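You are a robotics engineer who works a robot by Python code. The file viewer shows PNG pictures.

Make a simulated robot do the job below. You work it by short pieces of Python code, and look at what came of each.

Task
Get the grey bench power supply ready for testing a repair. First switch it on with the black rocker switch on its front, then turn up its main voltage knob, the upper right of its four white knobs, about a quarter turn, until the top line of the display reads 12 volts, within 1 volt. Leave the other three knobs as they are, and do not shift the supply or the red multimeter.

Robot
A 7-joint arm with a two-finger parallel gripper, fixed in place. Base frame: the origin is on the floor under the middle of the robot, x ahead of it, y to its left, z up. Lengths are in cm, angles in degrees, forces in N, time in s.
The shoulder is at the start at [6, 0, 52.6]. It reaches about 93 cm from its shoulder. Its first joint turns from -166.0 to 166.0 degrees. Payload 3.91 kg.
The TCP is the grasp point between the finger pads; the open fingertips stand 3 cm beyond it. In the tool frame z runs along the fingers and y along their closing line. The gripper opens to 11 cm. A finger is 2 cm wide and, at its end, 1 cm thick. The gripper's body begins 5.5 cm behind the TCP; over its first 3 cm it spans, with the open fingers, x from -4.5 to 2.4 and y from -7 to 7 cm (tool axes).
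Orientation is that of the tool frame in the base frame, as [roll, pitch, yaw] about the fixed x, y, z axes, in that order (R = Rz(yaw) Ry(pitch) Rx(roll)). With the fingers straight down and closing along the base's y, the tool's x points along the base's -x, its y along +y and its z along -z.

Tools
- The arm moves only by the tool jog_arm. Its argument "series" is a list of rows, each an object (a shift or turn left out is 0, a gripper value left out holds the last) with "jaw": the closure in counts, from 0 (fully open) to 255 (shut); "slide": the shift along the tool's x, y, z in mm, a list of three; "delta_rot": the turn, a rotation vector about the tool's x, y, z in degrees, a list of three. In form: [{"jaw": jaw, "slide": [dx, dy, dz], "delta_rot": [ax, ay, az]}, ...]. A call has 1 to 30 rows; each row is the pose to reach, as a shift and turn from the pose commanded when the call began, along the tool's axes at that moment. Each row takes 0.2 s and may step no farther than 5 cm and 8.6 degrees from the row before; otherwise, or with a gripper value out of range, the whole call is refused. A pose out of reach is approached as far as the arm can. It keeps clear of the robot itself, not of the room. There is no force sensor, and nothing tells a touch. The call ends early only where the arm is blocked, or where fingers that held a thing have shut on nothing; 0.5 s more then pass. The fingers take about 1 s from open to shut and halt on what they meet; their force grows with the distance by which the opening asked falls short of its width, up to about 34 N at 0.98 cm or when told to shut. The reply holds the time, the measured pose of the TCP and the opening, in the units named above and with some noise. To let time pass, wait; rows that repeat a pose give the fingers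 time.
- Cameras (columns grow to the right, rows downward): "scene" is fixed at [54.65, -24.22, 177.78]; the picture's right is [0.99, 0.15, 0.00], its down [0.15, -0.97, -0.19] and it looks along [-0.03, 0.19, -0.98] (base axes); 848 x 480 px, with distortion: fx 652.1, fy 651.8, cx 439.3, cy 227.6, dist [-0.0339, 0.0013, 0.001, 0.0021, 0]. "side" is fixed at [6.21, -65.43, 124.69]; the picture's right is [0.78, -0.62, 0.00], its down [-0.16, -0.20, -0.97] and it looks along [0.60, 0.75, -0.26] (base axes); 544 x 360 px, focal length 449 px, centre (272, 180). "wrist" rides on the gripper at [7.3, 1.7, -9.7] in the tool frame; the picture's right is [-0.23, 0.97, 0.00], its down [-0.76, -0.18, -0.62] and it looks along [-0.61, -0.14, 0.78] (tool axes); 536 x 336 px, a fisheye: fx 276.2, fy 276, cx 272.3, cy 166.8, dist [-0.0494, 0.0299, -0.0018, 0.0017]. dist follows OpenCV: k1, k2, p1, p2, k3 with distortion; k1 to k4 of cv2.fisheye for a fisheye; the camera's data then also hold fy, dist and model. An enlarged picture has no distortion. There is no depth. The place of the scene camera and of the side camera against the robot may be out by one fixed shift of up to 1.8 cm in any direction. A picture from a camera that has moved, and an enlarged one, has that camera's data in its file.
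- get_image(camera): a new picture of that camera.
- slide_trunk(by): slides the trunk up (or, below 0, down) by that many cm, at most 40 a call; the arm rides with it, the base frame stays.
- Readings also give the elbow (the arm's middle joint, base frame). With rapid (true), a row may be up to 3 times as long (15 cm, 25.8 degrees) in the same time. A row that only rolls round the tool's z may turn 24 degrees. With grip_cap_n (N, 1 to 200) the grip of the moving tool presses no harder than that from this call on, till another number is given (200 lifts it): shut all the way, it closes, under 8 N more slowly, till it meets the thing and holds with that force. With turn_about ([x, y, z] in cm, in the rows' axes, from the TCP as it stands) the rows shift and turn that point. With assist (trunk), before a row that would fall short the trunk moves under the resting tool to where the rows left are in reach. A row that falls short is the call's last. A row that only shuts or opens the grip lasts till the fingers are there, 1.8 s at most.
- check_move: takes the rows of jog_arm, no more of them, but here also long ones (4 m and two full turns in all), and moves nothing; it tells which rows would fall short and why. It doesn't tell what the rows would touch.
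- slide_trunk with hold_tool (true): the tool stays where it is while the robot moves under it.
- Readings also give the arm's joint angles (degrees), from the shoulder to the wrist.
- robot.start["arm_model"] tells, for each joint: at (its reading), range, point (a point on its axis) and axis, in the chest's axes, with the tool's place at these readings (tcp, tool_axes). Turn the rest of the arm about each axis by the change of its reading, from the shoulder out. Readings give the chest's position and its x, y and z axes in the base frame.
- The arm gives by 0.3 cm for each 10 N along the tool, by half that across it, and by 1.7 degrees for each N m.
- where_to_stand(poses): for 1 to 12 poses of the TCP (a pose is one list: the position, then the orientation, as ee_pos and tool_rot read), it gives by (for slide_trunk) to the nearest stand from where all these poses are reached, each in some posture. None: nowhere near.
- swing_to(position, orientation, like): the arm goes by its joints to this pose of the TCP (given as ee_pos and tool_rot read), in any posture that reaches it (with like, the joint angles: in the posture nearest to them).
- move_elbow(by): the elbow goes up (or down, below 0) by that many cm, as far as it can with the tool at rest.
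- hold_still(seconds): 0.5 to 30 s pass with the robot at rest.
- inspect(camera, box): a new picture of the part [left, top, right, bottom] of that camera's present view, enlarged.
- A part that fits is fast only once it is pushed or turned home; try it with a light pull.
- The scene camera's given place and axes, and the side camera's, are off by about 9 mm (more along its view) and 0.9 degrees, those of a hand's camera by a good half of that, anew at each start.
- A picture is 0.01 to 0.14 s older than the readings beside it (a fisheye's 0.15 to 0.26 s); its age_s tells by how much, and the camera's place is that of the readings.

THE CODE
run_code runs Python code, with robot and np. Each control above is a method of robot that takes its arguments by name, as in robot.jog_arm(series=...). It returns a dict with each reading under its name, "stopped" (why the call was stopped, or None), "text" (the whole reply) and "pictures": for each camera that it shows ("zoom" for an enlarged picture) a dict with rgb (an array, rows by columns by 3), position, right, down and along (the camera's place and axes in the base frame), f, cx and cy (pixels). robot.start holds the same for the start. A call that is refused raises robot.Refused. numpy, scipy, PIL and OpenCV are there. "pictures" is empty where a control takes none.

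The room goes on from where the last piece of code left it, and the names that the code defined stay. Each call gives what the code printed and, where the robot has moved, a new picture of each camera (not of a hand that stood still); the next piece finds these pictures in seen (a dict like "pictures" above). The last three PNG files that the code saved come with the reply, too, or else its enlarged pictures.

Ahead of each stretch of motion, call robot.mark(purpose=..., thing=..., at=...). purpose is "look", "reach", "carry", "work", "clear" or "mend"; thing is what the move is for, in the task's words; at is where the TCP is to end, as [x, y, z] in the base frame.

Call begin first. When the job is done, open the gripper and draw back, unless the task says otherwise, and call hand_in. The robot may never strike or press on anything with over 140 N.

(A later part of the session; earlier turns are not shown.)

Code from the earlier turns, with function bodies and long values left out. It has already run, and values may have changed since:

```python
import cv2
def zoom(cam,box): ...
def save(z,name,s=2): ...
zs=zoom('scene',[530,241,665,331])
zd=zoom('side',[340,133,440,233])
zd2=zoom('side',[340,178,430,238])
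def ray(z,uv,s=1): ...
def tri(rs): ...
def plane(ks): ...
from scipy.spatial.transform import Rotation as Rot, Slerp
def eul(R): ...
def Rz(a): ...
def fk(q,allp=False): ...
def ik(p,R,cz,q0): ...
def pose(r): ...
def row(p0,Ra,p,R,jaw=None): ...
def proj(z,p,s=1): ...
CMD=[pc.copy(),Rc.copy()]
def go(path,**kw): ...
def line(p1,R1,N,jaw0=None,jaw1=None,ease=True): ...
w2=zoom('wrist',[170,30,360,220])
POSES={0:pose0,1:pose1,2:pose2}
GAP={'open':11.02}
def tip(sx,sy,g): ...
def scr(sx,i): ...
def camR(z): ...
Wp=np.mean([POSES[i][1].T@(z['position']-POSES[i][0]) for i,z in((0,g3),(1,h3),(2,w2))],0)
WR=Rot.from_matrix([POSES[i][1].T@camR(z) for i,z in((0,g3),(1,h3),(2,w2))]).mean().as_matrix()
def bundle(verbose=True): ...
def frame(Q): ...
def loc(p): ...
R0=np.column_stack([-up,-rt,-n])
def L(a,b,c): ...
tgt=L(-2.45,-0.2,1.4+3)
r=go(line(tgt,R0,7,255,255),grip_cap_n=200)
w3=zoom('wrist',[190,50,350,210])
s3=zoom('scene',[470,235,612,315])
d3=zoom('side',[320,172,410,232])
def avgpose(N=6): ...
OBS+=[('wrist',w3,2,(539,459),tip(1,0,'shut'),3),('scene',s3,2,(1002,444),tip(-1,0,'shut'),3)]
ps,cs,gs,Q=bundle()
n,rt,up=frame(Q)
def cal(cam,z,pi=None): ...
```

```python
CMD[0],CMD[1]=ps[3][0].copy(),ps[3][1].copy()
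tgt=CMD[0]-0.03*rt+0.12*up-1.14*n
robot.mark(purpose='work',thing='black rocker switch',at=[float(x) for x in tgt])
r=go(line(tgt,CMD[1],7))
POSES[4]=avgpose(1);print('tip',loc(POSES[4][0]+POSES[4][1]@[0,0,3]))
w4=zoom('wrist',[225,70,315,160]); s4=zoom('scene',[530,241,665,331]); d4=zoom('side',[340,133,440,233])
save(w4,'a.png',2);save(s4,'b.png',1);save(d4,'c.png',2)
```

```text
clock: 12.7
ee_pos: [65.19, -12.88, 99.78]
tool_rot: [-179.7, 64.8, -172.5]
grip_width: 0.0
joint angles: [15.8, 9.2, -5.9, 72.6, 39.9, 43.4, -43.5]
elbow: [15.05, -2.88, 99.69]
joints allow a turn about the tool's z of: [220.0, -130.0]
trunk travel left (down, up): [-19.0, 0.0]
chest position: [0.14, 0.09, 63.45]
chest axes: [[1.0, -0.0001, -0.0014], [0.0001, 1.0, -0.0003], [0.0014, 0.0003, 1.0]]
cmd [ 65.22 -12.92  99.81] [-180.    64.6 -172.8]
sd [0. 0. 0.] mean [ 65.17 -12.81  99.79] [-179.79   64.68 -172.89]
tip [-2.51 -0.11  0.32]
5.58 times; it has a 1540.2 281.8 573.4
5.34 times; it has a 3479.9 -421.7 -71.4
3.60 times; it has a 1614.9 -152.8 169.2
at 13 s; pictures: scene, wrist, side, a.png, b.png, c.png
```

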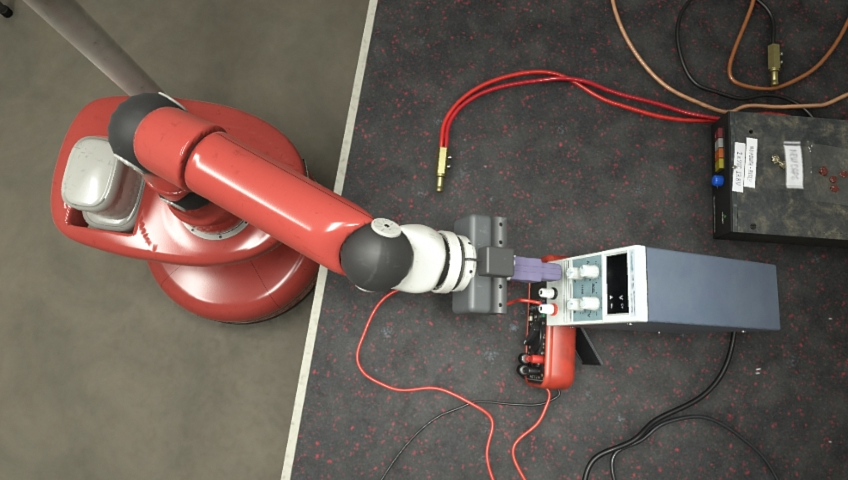

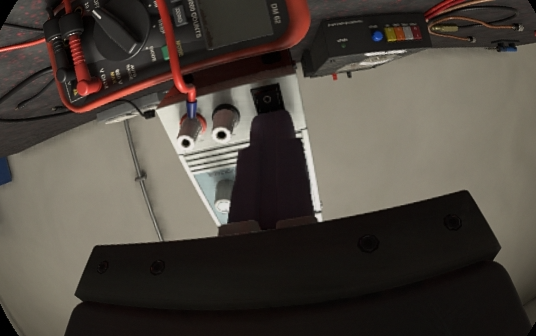

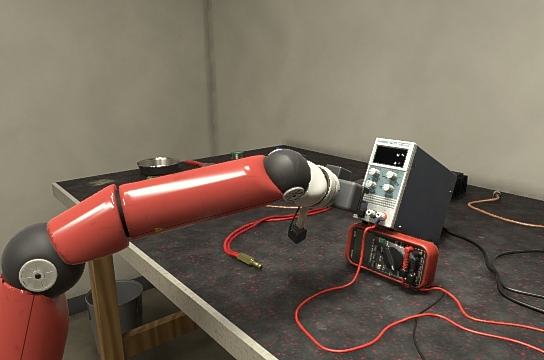

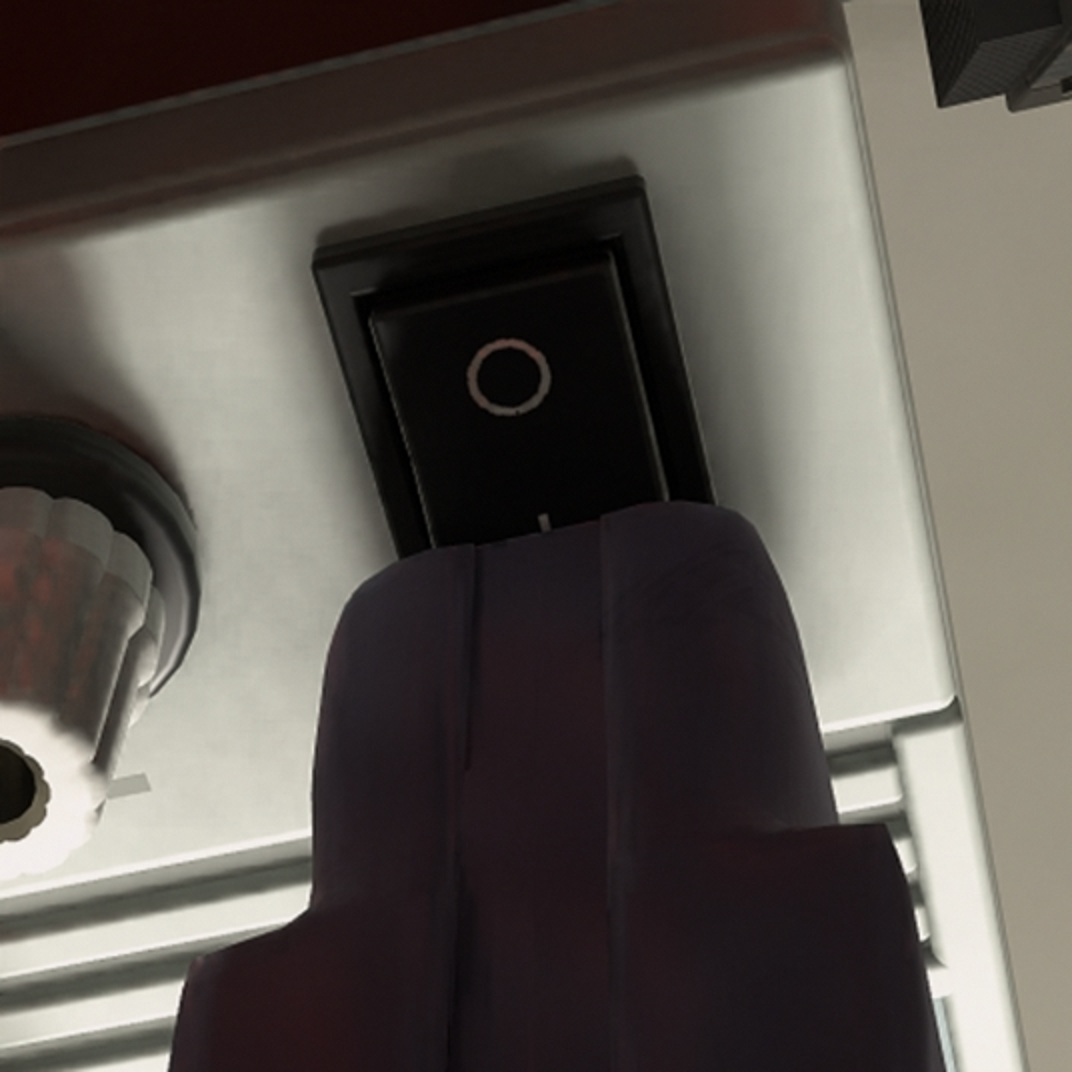

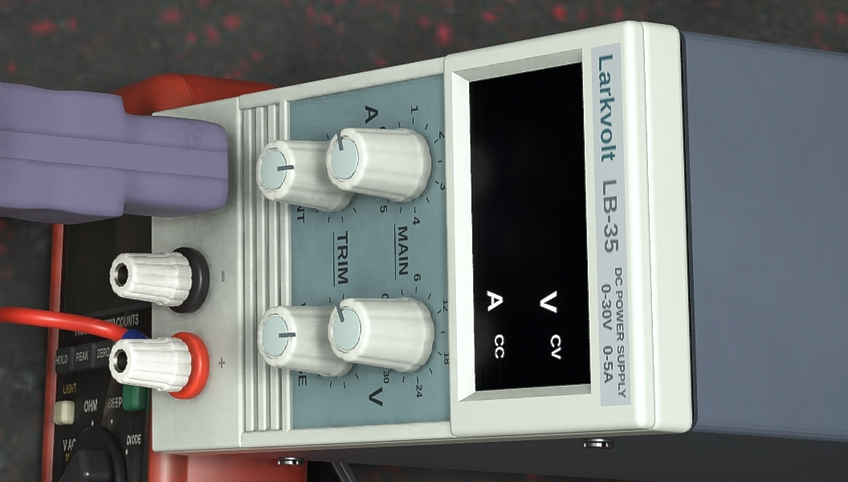

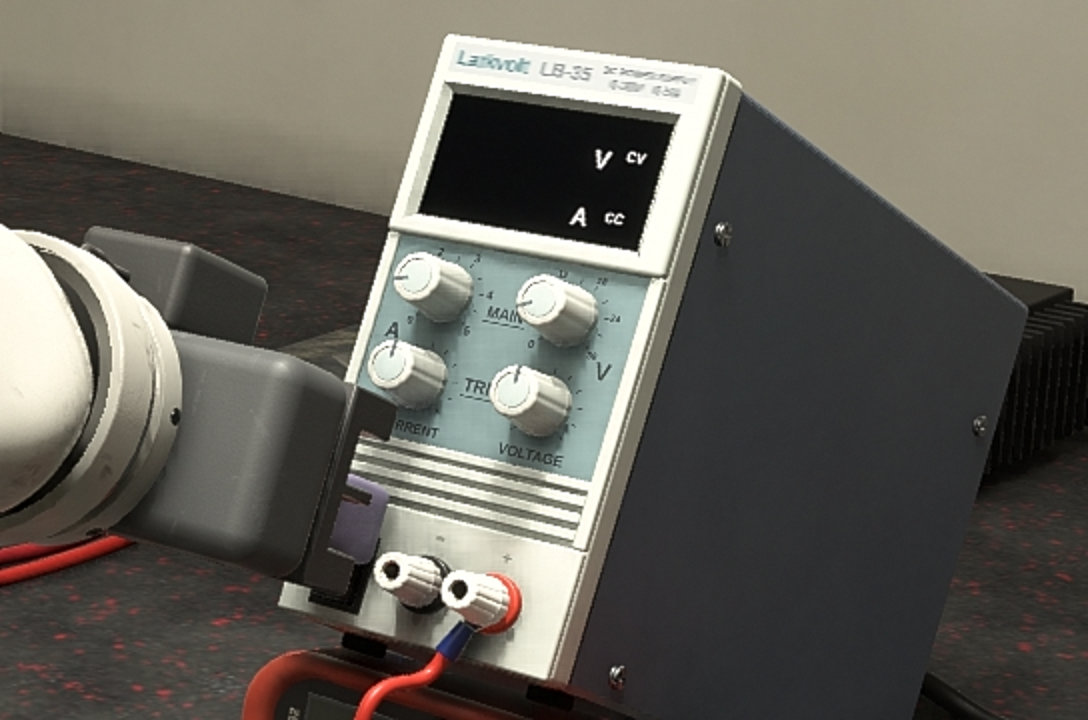

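```python
def shift(a,b,box):
    l,t,r_,bt=box
    A=cv2.cvtColor(a['rgb'],cv2.COLOR_RGB2GRAY)[t:bt,l:r_].astype(np.float32);B=cv2.cvtColor(b['rgb'],cv2.COLOR_RGB2GRAY)[t:bt,l:r_].astype(np.float32)
    return np.round(cv2.phaseCorrelate(A,B,cv2.createHanningWindow(A.shape[::-1],cv2.CV_32F))[0],2)
print('shift px',shift(zs,s4,(585,30,700,440)),shift(zd,d4,(330,60,520,350)))
p,e=tri([ray(cal('scene',s4),(229,163),1),(lambda o,d:(o+1.94*up,d))(*ray(cal('wrist',w4,POSES[4]),(537,532),2))]);print(loc(p),e)
c4=cal('wrist',w4,POSES[4]);print(proj(c4,Q['O'],2),proj(c4,Q['minus'],2))
s4b=zoom('scene',[530,241,665,331])
```

```text
shift px [-0.01  0.02] [-0.02 -0.02]
[-2.49  0.81  0.39] [np.float64(0.008548903345243037), np.float64(0.00854890334524569)]
[478.76545155 376.2764512 ] [ 99.10793382 800.91416648]
5.34 times; it has a 3479.9 -421.7 -71.4
at 13 s; pictures: 050_zoom.png
```

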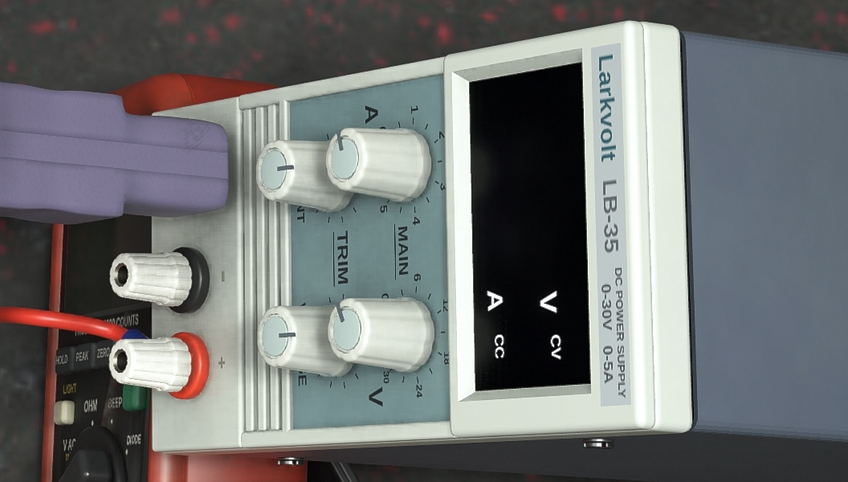

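```python
tgt=CMD[0]-0.15*n+0.03*up
robot.mark(purpose='work',thing='black rocker switch',at=[float(x) for x in tgt])
r=go(line(tgt,CMD[1],2))
POSES[5]=avgpose(1);print('tip',loc(POSES[5][0]+POSES[5][1]@[0,0,3]))
w5=zoom('wrist',[225,70,315,160]); s5=zoom('scene',[530,241,665,331]); d5=zoom('side',[340,133,440,233])
print('shift px',shift(zs,s5,(585,30,700,440)),shift(zd,d5,(330,60,520,350)))
```

```text
clock: 13.4
ee_pos: [65.21, -12.89, 99.76]
tool_rot: [-179.7, 64.8, -172.5]
grip_width: 0.0
joint angles: [15.7, 9.4, -5.9, 72.3, 39.7, 43.4, -43.3]
elbow: [15.63, -3.14, 99.78]
joints allow a turn about the tool's z of: [220.0, -130.0]
trunk travel left (down, up): [-19.0, 0.0]
chest position: [0.1, 0.09, 63.45]
chest axes: [[1.0, -0.0001, -0.0009], [0.0001, 1.0, -0.0003], [0.0009, 0.0003, 1.0]]
cmd [ 65.37 -12.9   99.77] [-180.    64.6 -172.8]
sd [0. 0. 0.] mean [ 65.18 -12.82  99.85] [-179.89   64.54 -172.81]
tip [-2.5  -0.06  0.33]
5.58 times; it has a 1540.2 281.8 573.4
5.34 times; it has a 3479.9 -421.7 -71.4
3.60 times; it has a 1614.9 -152.8 169.2
shift px [-0.03 -0.01] [-0.01 -0.02]
at 13 s; pictures: scene, wrist, side, 053_zoom.png, 054_zoom.png, 055_zoom.png
```

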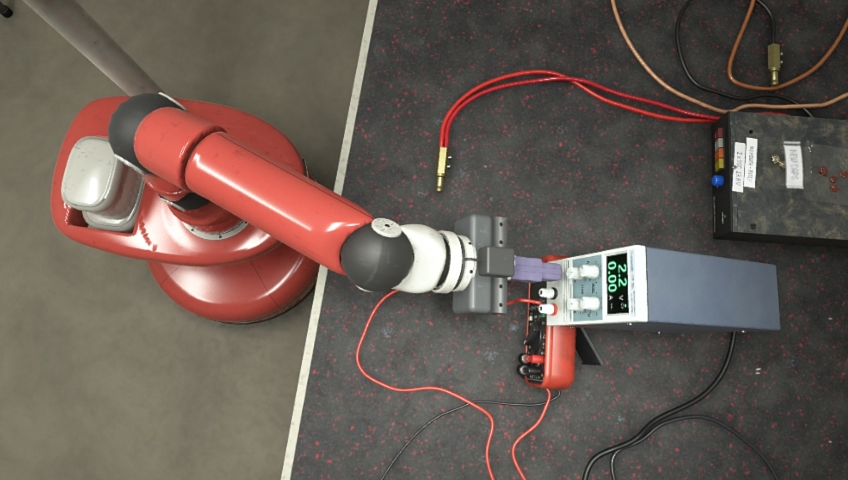

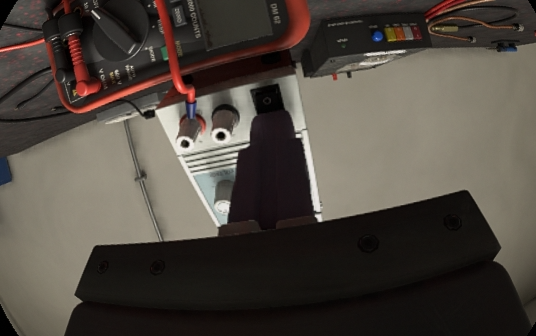

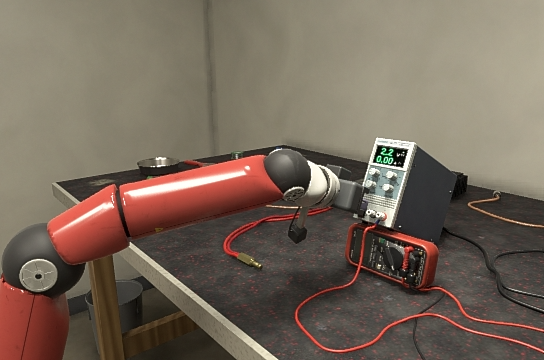

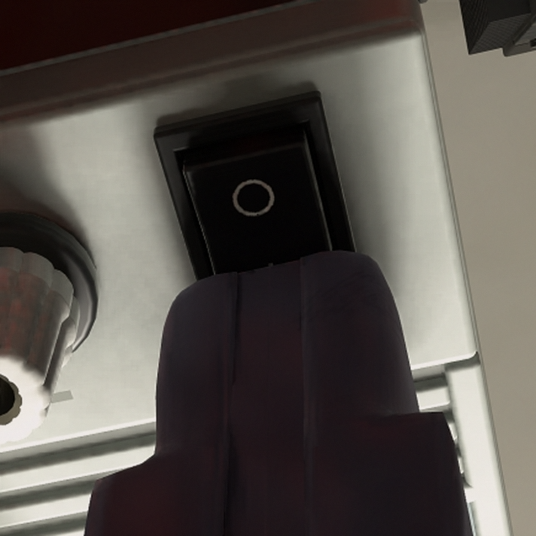

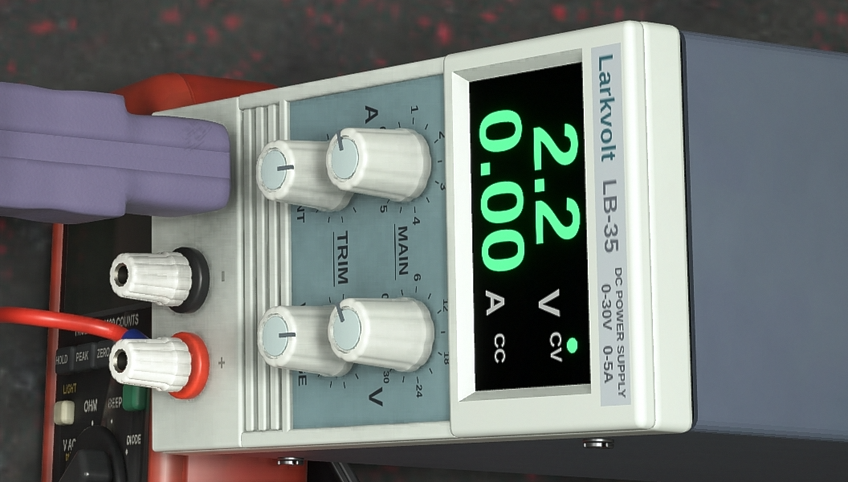

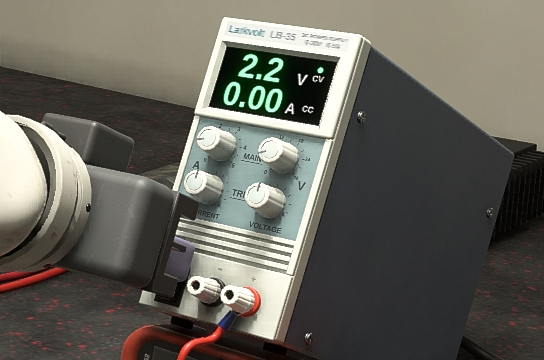

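```python
OFF=0.42
kx,ky=1.68,6.32
def knobpose(th,h,off=OFF,dx=0,dy=0):
    R=R0@Rz(th); return L(kx+dx,ky+dy,h+3)-off*R[:,0],R
pE,RE=knobpose(-45,2.3)
pS,RS=CMD[0].copy(),CMD[1].copy()
B=[pS,pS+6.0*n,pE+2.0*n,pE];rv=Rot.from_matrix(RS.T@RE).as_rotvec()
path=[];N=16
for i in range(1,N+1):
    t=i/N;t=0.5*t+0.5*(1-np.cos(np.pi*t))/2
    p=(1-t)**3*B[0]+3*t*(1-t)**2*B[1]+3*t*t*(1-t)*B[2]+t**3*B[3]
    u=np.clip((t-0.15)/0.85,0,1);s=u*u*(3-2*u)
    h=(p-pS)@n;lat=(pE-pS)-((pE-pS)@n)*n;p=pS+h*n+s*lat
    path.append((p,RS@Rot.from_rotvec(rv*s).as_matrix(),255 if t<0.28 else 198))
    print(loc(p+path[-1][1]@[0,0,3]),round(45*s),path[-1][2])
chk=robot.check_move(series=[row(CMD[0],CMD[1],*x) for x in path]+[row(CMD[0],CMD[1],*knobpose(a,0.5)) for a in(-45,0,50)]+[row(CMD[0],CMD[1],*knobpose(50,8))])['text'];print(chk)
if 'every row' in chk:
    robot.mark(purpose='reach',thing='main voltage knob',at=[float(x) for x in pE])
    r=go(path)
```

```text
[-2.4  -0.05  0.76] 0 255
[-2.4  -0.05  1.46] 0 255
[-2.4  -0.05  2.17] 0 255
[-2.37  0.01  2.85] 0 255
[-2.21  0.29  3.42] 2 255
[-1.91  0.81  3.85] 6 198
[-1.5   1.54  4.12] 11 198
[-1.01  2.41  4.22] 17 198
[-0.48  3.34  4.17] 23 198
[0.04 4.25 3.99] 29 198
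[0.5  5.05 3.72] 34 198
[0.86 5.7  3.41] 39 198
[1.12 6.16 3.09] 42 198
[1.29 6.44 2.78] 44 198
[1.36 6.58 2.52] 45 198
[1.38 6.62 2.3 ] 45 198
every row is in reach
clock: 17.0
ee_pos: [66.67, -16.65, 106.68]
tool_rot: [-123.9, 40.0, -106.4]
grip_width: 2.5
joint angles: [21.6, 20.2, -4.7, 44.7, 36.0, 59.2, -78.8]
elbow: [21.3, -6.32, 97.13]
joints allow a turn about the tool's z of: [250.0, -100.0]
trunk travel left (down, up): [-19.0, 0.0]
chest position: [0.18, 0.08, 63.45]
chest axes: [[1.0, 0.0, -0.002], [0.0, 1.0, -0.0001], [0.002, 0.0001, 1.0]]
cmd [ 66.74 -16.54 106.72] [-124.    39.7 -106.3]
at 17 s; pictures: scene, wrist, side
```

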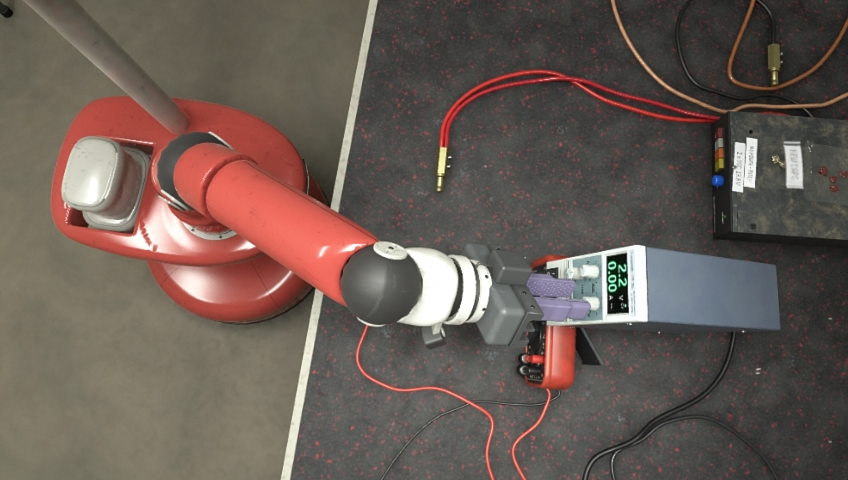

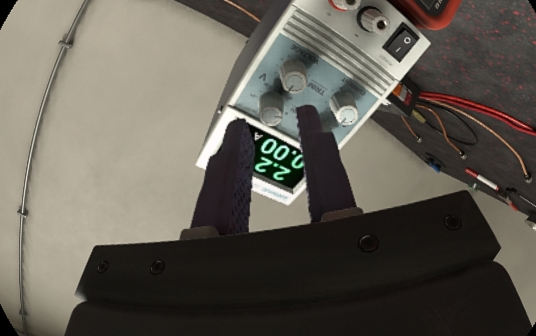

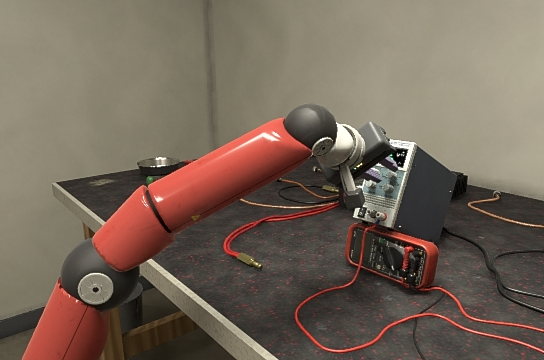

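```python
POSES[6]=avgpose(1);print('axis pt',loc(POSES[6][0]+POSES[6][1]@[OFF,0,3]),Rot.from_matrix(R0.T@POSES[6][1]).as_rotvec(degrees=True))
w6=zoom('wrist',[190,30,350,190]); s6=zoom('scene',[510,250,652,340]); d6=zoom('side',[330,150,420,210])
save(w6,'a.png',3);save(s6,'b.png',2);save(d6,'c.png',3)
```

```text
sd [0. 0. 0.] mean [ 66.78 -16.52 106.64] [-124.13   40.2  -106.73]
axis pt [1.67 6.27 2.23] [  0.1004285   -0.09115288 -44.37547459]
2.92 times; it has a 807.3 276.1 462.4
5.34 times; it has a 3479.9 -333.6 -119.8
6.00 times; it has a 2691.6 -346.0 180.0
at 17 s; pictures: a.png, b.png, c.png
```

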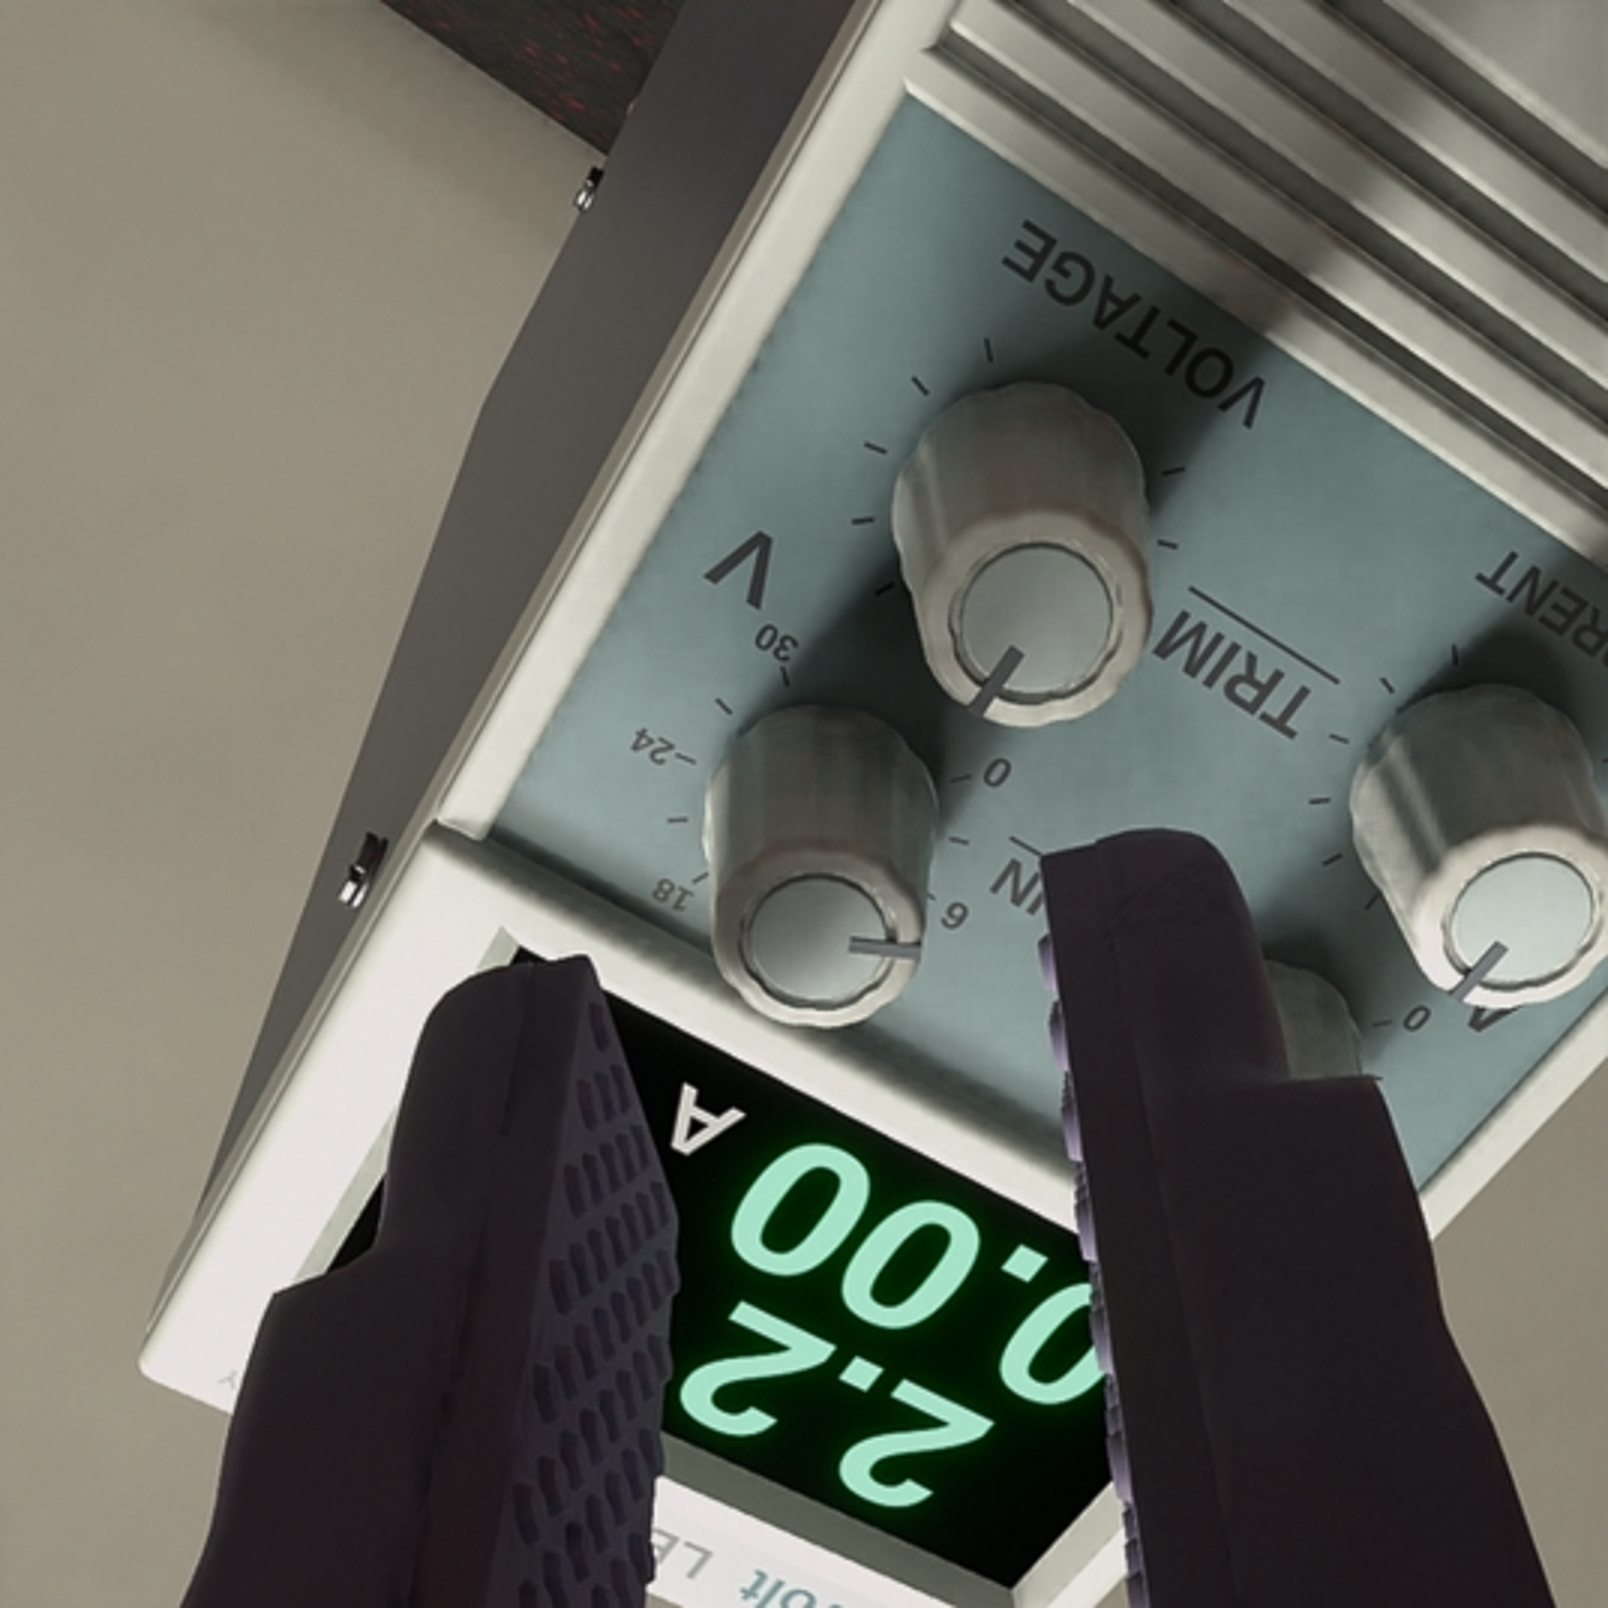

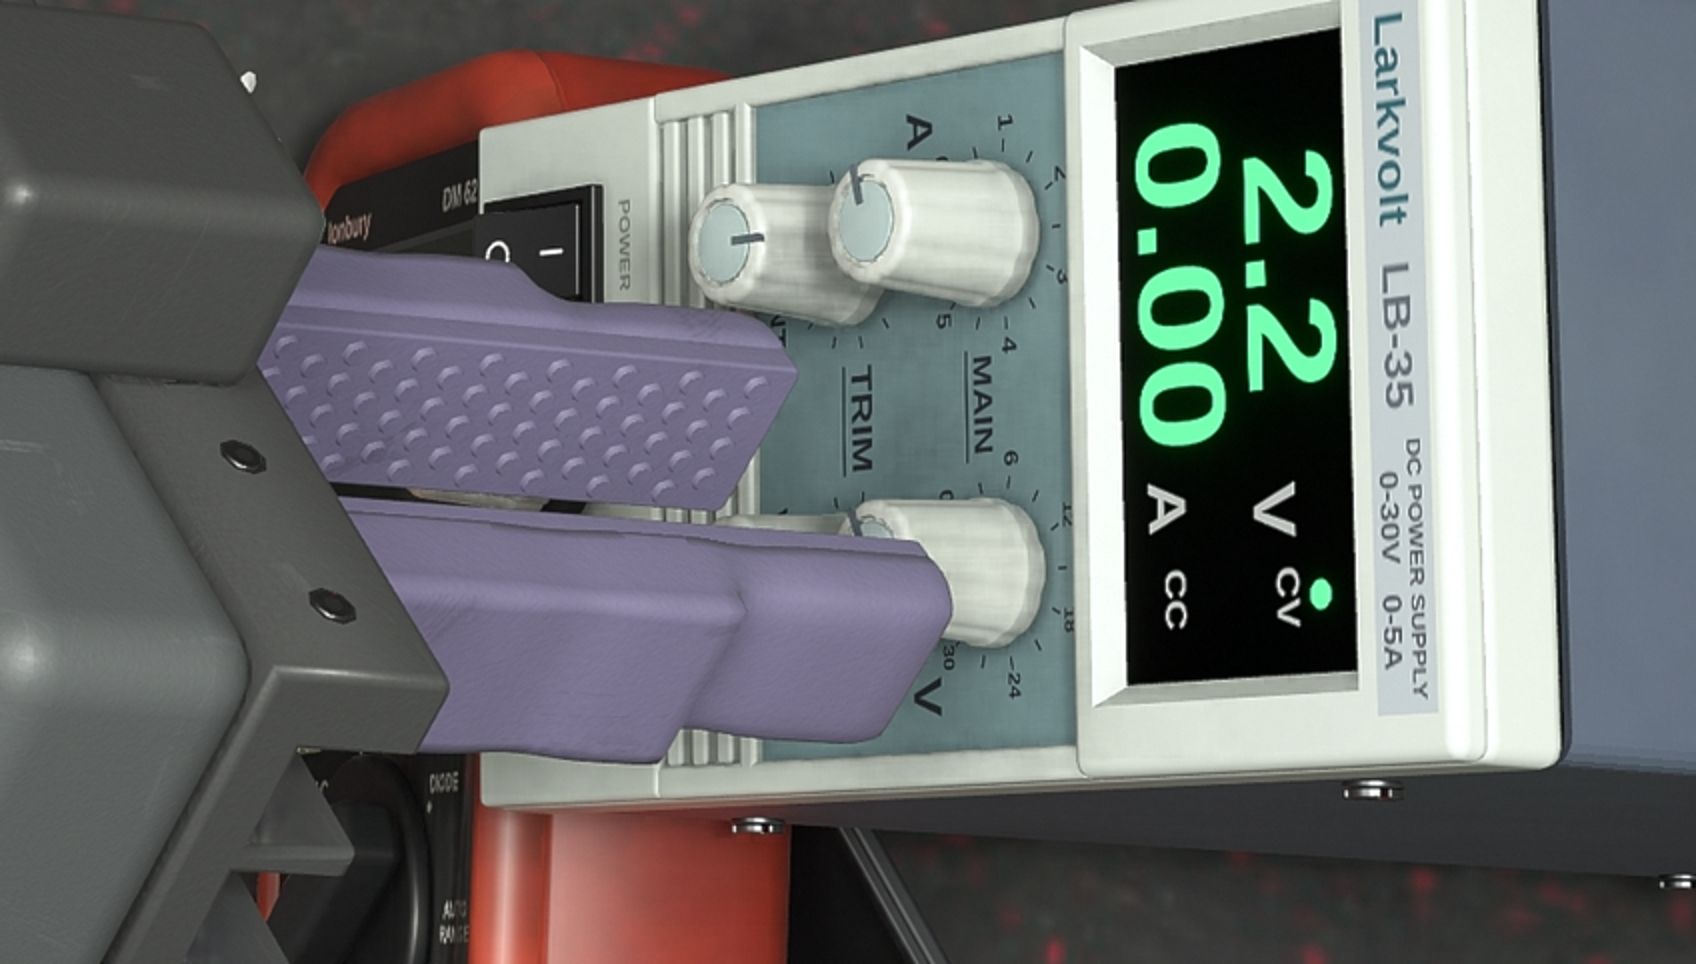

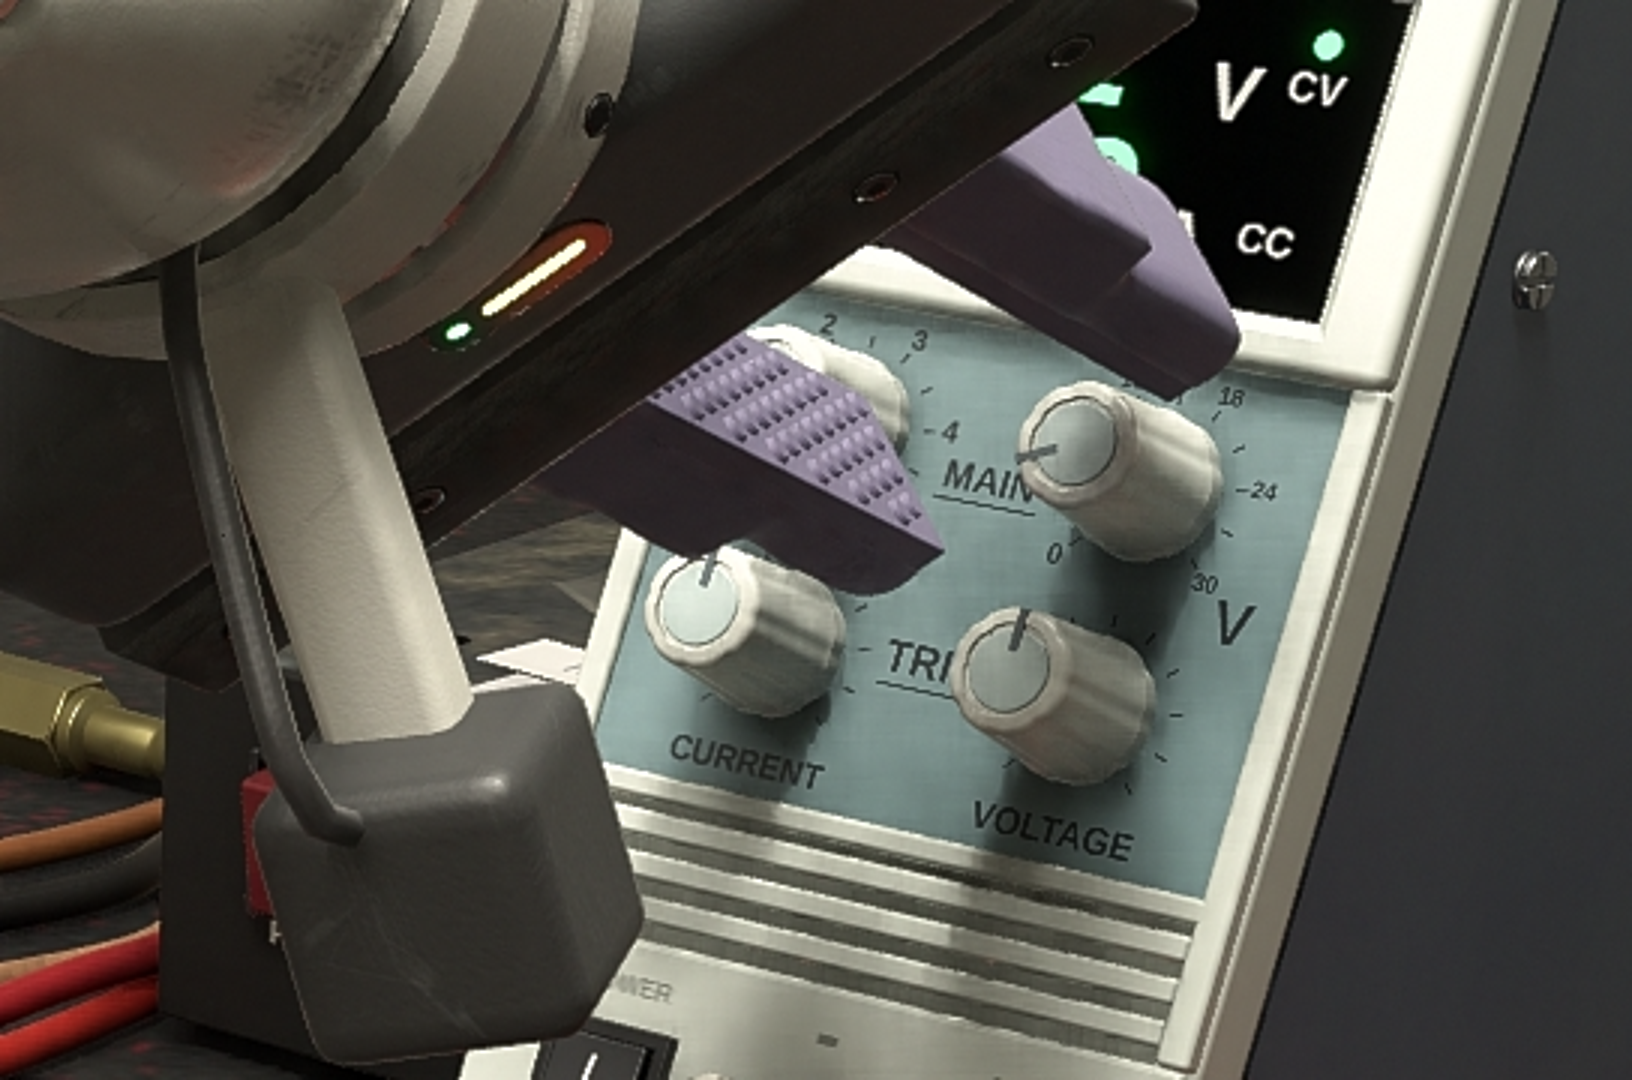

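```python
for k,uv in {'kV':(817,939),'tV':(1036,618),'tA':(1523,920),'lV':(746,562),'n24':(653,747)}.items(): OBS.append(('wrist',w6,3,uv,k,6))
OBS+=[('wrist',w6,3,(588,954),tip(1,-1,'c'),6),('wrist',w6,3,(1041,855),tip(1,1,'c'),6),('wrist',w6,3,(678,1215),tip(-1,-1,'c'),6),
('scene',s6,2,(798,375),tip(-1,1,'c'),6),('scene',s6,2,(722,511),tip(1,1,'c'),6),('scene',s6,2,(919,541),tip(-1,-1,'c'),6),
('scene',s6,2,(243,456),scr(-1,1),6),('scene',s6,2,(332,606),scr(-1,0),6),
('side',d6,3,(944,551),tip(1,1,'c'),6),('side',d6,3,(866,397),tip(-1,1,'c'),6),('side',d6,3,(1172,402),tip(1,-1,'c'),6),
('side',d6,3,(1071,51),scr(1,0),6),('side',d6,3,(875,187),scr(1,1),6),('side',d6,3,(1074,439),'kV',None),('side',d6,3,(1007,670),'tV',None)]
ps,cs,gs,Q=bundle();n,rt,up=frame(Q);print(n);R0=np.column_stack([-up,-rt,-n])
for k in ('kV','tV','kA'): print(k,loc(Q[k]),'in tool',(ps[6][1].T@(Q[k]-ps[6][0])).round(2))
print('axis pt',loc(ps[6][0]+ps[6][1]@[OFF,0,3]),(ps[6][0]-POSES[6][0]).round(2),Rot.from_matrix(R0.T@ps[6][1]).as_rotvec(degrees=True))
c6=cal('wrist',w6,6)
def onplane(z,uv,s,h):
    o,d=ray(z,uv,s);t=((Q['minus']+h*n-o)@n)/(d@n);return o+t*d
tk=[]
for v,uv in {0:(961,778),3:(960,840),18:(700,874),21:(677,820),24:(685,759),27:(724,706),30:(785,677)}.items():
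    d=onplane(c6,uv,3,-0.22)-Q['kV'];tk.append((d@rt,d@up));print(v,np.degrees(np.arctan2(d@rt,d@up)).round(1),np.hypot(d@rt,d@up).round(2))
```

```text
cost 33.69934622152006 313 [-0.85 -0.66 -0.    0.01  0.98  0.02 -1.07  0.68  0.61 -0.27 -0.41  0.73
  0.08 -0.18  0.01  0.07 -0.26  0.21 -0.75  0.01  0.23  0.96  0.1   2.34
  2.52  4.61 -6.44  2.84  2.84  2.49]
big side ((338, 562), ('tip', 1, 1, 'open'), 0) [-1.3  3. ]
I [ 67.39 -12.63  97.71] [0.05 0.03 0.03]
kV [ 70.05 -16.45 104.86] [0.05 0.04 0.04]
[-0.89614717 -0.10897307  0.43016872]
kV [1.69 6.32 1.57] in tool [ 0.33 -0.12  3.77]
tV [1.68 3.92 1.57] in tool [2.04 1.57 3.77]
kA [-1.92  6.33  1.54] in tool [-2.2   2.46  3.79]
axis pt [1.67 6.17 2.33] [-0.08 -0.01 -0.03] [  0.08012039  -0.0550694  -44.424375  ]
0 -136.5 0.98
3 -110.0 0.98
18 30.6 0.93
21 56.4 0.96
24 82.9 0.97
27 109.8 0.98
30 136.1 0.99
at 17 s; pictures: none, as the robot has not moved
```

```python
CMD[0],CMD[1]=ps[6][0].copy(),ps[6][1].copy()
kt=CMD[1].T@(Q['kV']-CMD[0])
tgt=CMD[0]+CMD[1]@(kt-[OFF,0,1.95])
robot.mark(purpose='reach',thing='main voltage knob',at=[float(x) for x in tgt])
r=go(line(tgt,CMD[1],6,207,207))
POSES[7]=avgpose(1);print('knob in tool',(POSES[7][1].T@(Q['kV']-POSES[7][0])).round(2))
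w7=zoom('wrist',[215,45,345,175]); s7=zoom('scene',[510,250,652,340]); d7=zoom('side',[330,150,420,210])
save(w7,'a.png',3);save(s7,'b.png',2);save(d7,'c.png',3)
```

```text
clock: 18.6
ee_pos: [68.44, -16.5, 106.07]
tool_rot: [-124.1, 40.1, -106.5]
grip_width: 2.1
joint angles: [20.8, 23.1, -4.8, 41.2, 35.2, 59.3, -77.5]
elbow: [23.07, -6.64, 96.55]
joints allow a turn about the tool's z of: [250.0, -100.0]
trunk travel left (down, up): [-19.0, 0.0]
chest position: [0.19, 0.08, 63.45]
chest axes: [[1.0, 0.0, -0.0022], [0.0, 1.0, -0.0001], [0.0022, 0.0001, 1.0]]
cmd [ 68.39 -16.35 105.97] [-124.1   40.2 -106.7]
sd [0. 0. 0.] mean [ 68.47 -16.27 106.02] [-124.31   40.03 -106.81]
knob in tool [ 0.53 -0.    1.89]
3.72 times; it has a 1027.3 234.6 504.3
5.34 times; it has a 3479.9 -333.6 -119.8
6.00 times; it has a 2691.6 -346.0 180.0
at 19 s; pictures: scene, wrist, side, a.png, b.png, c.png
```

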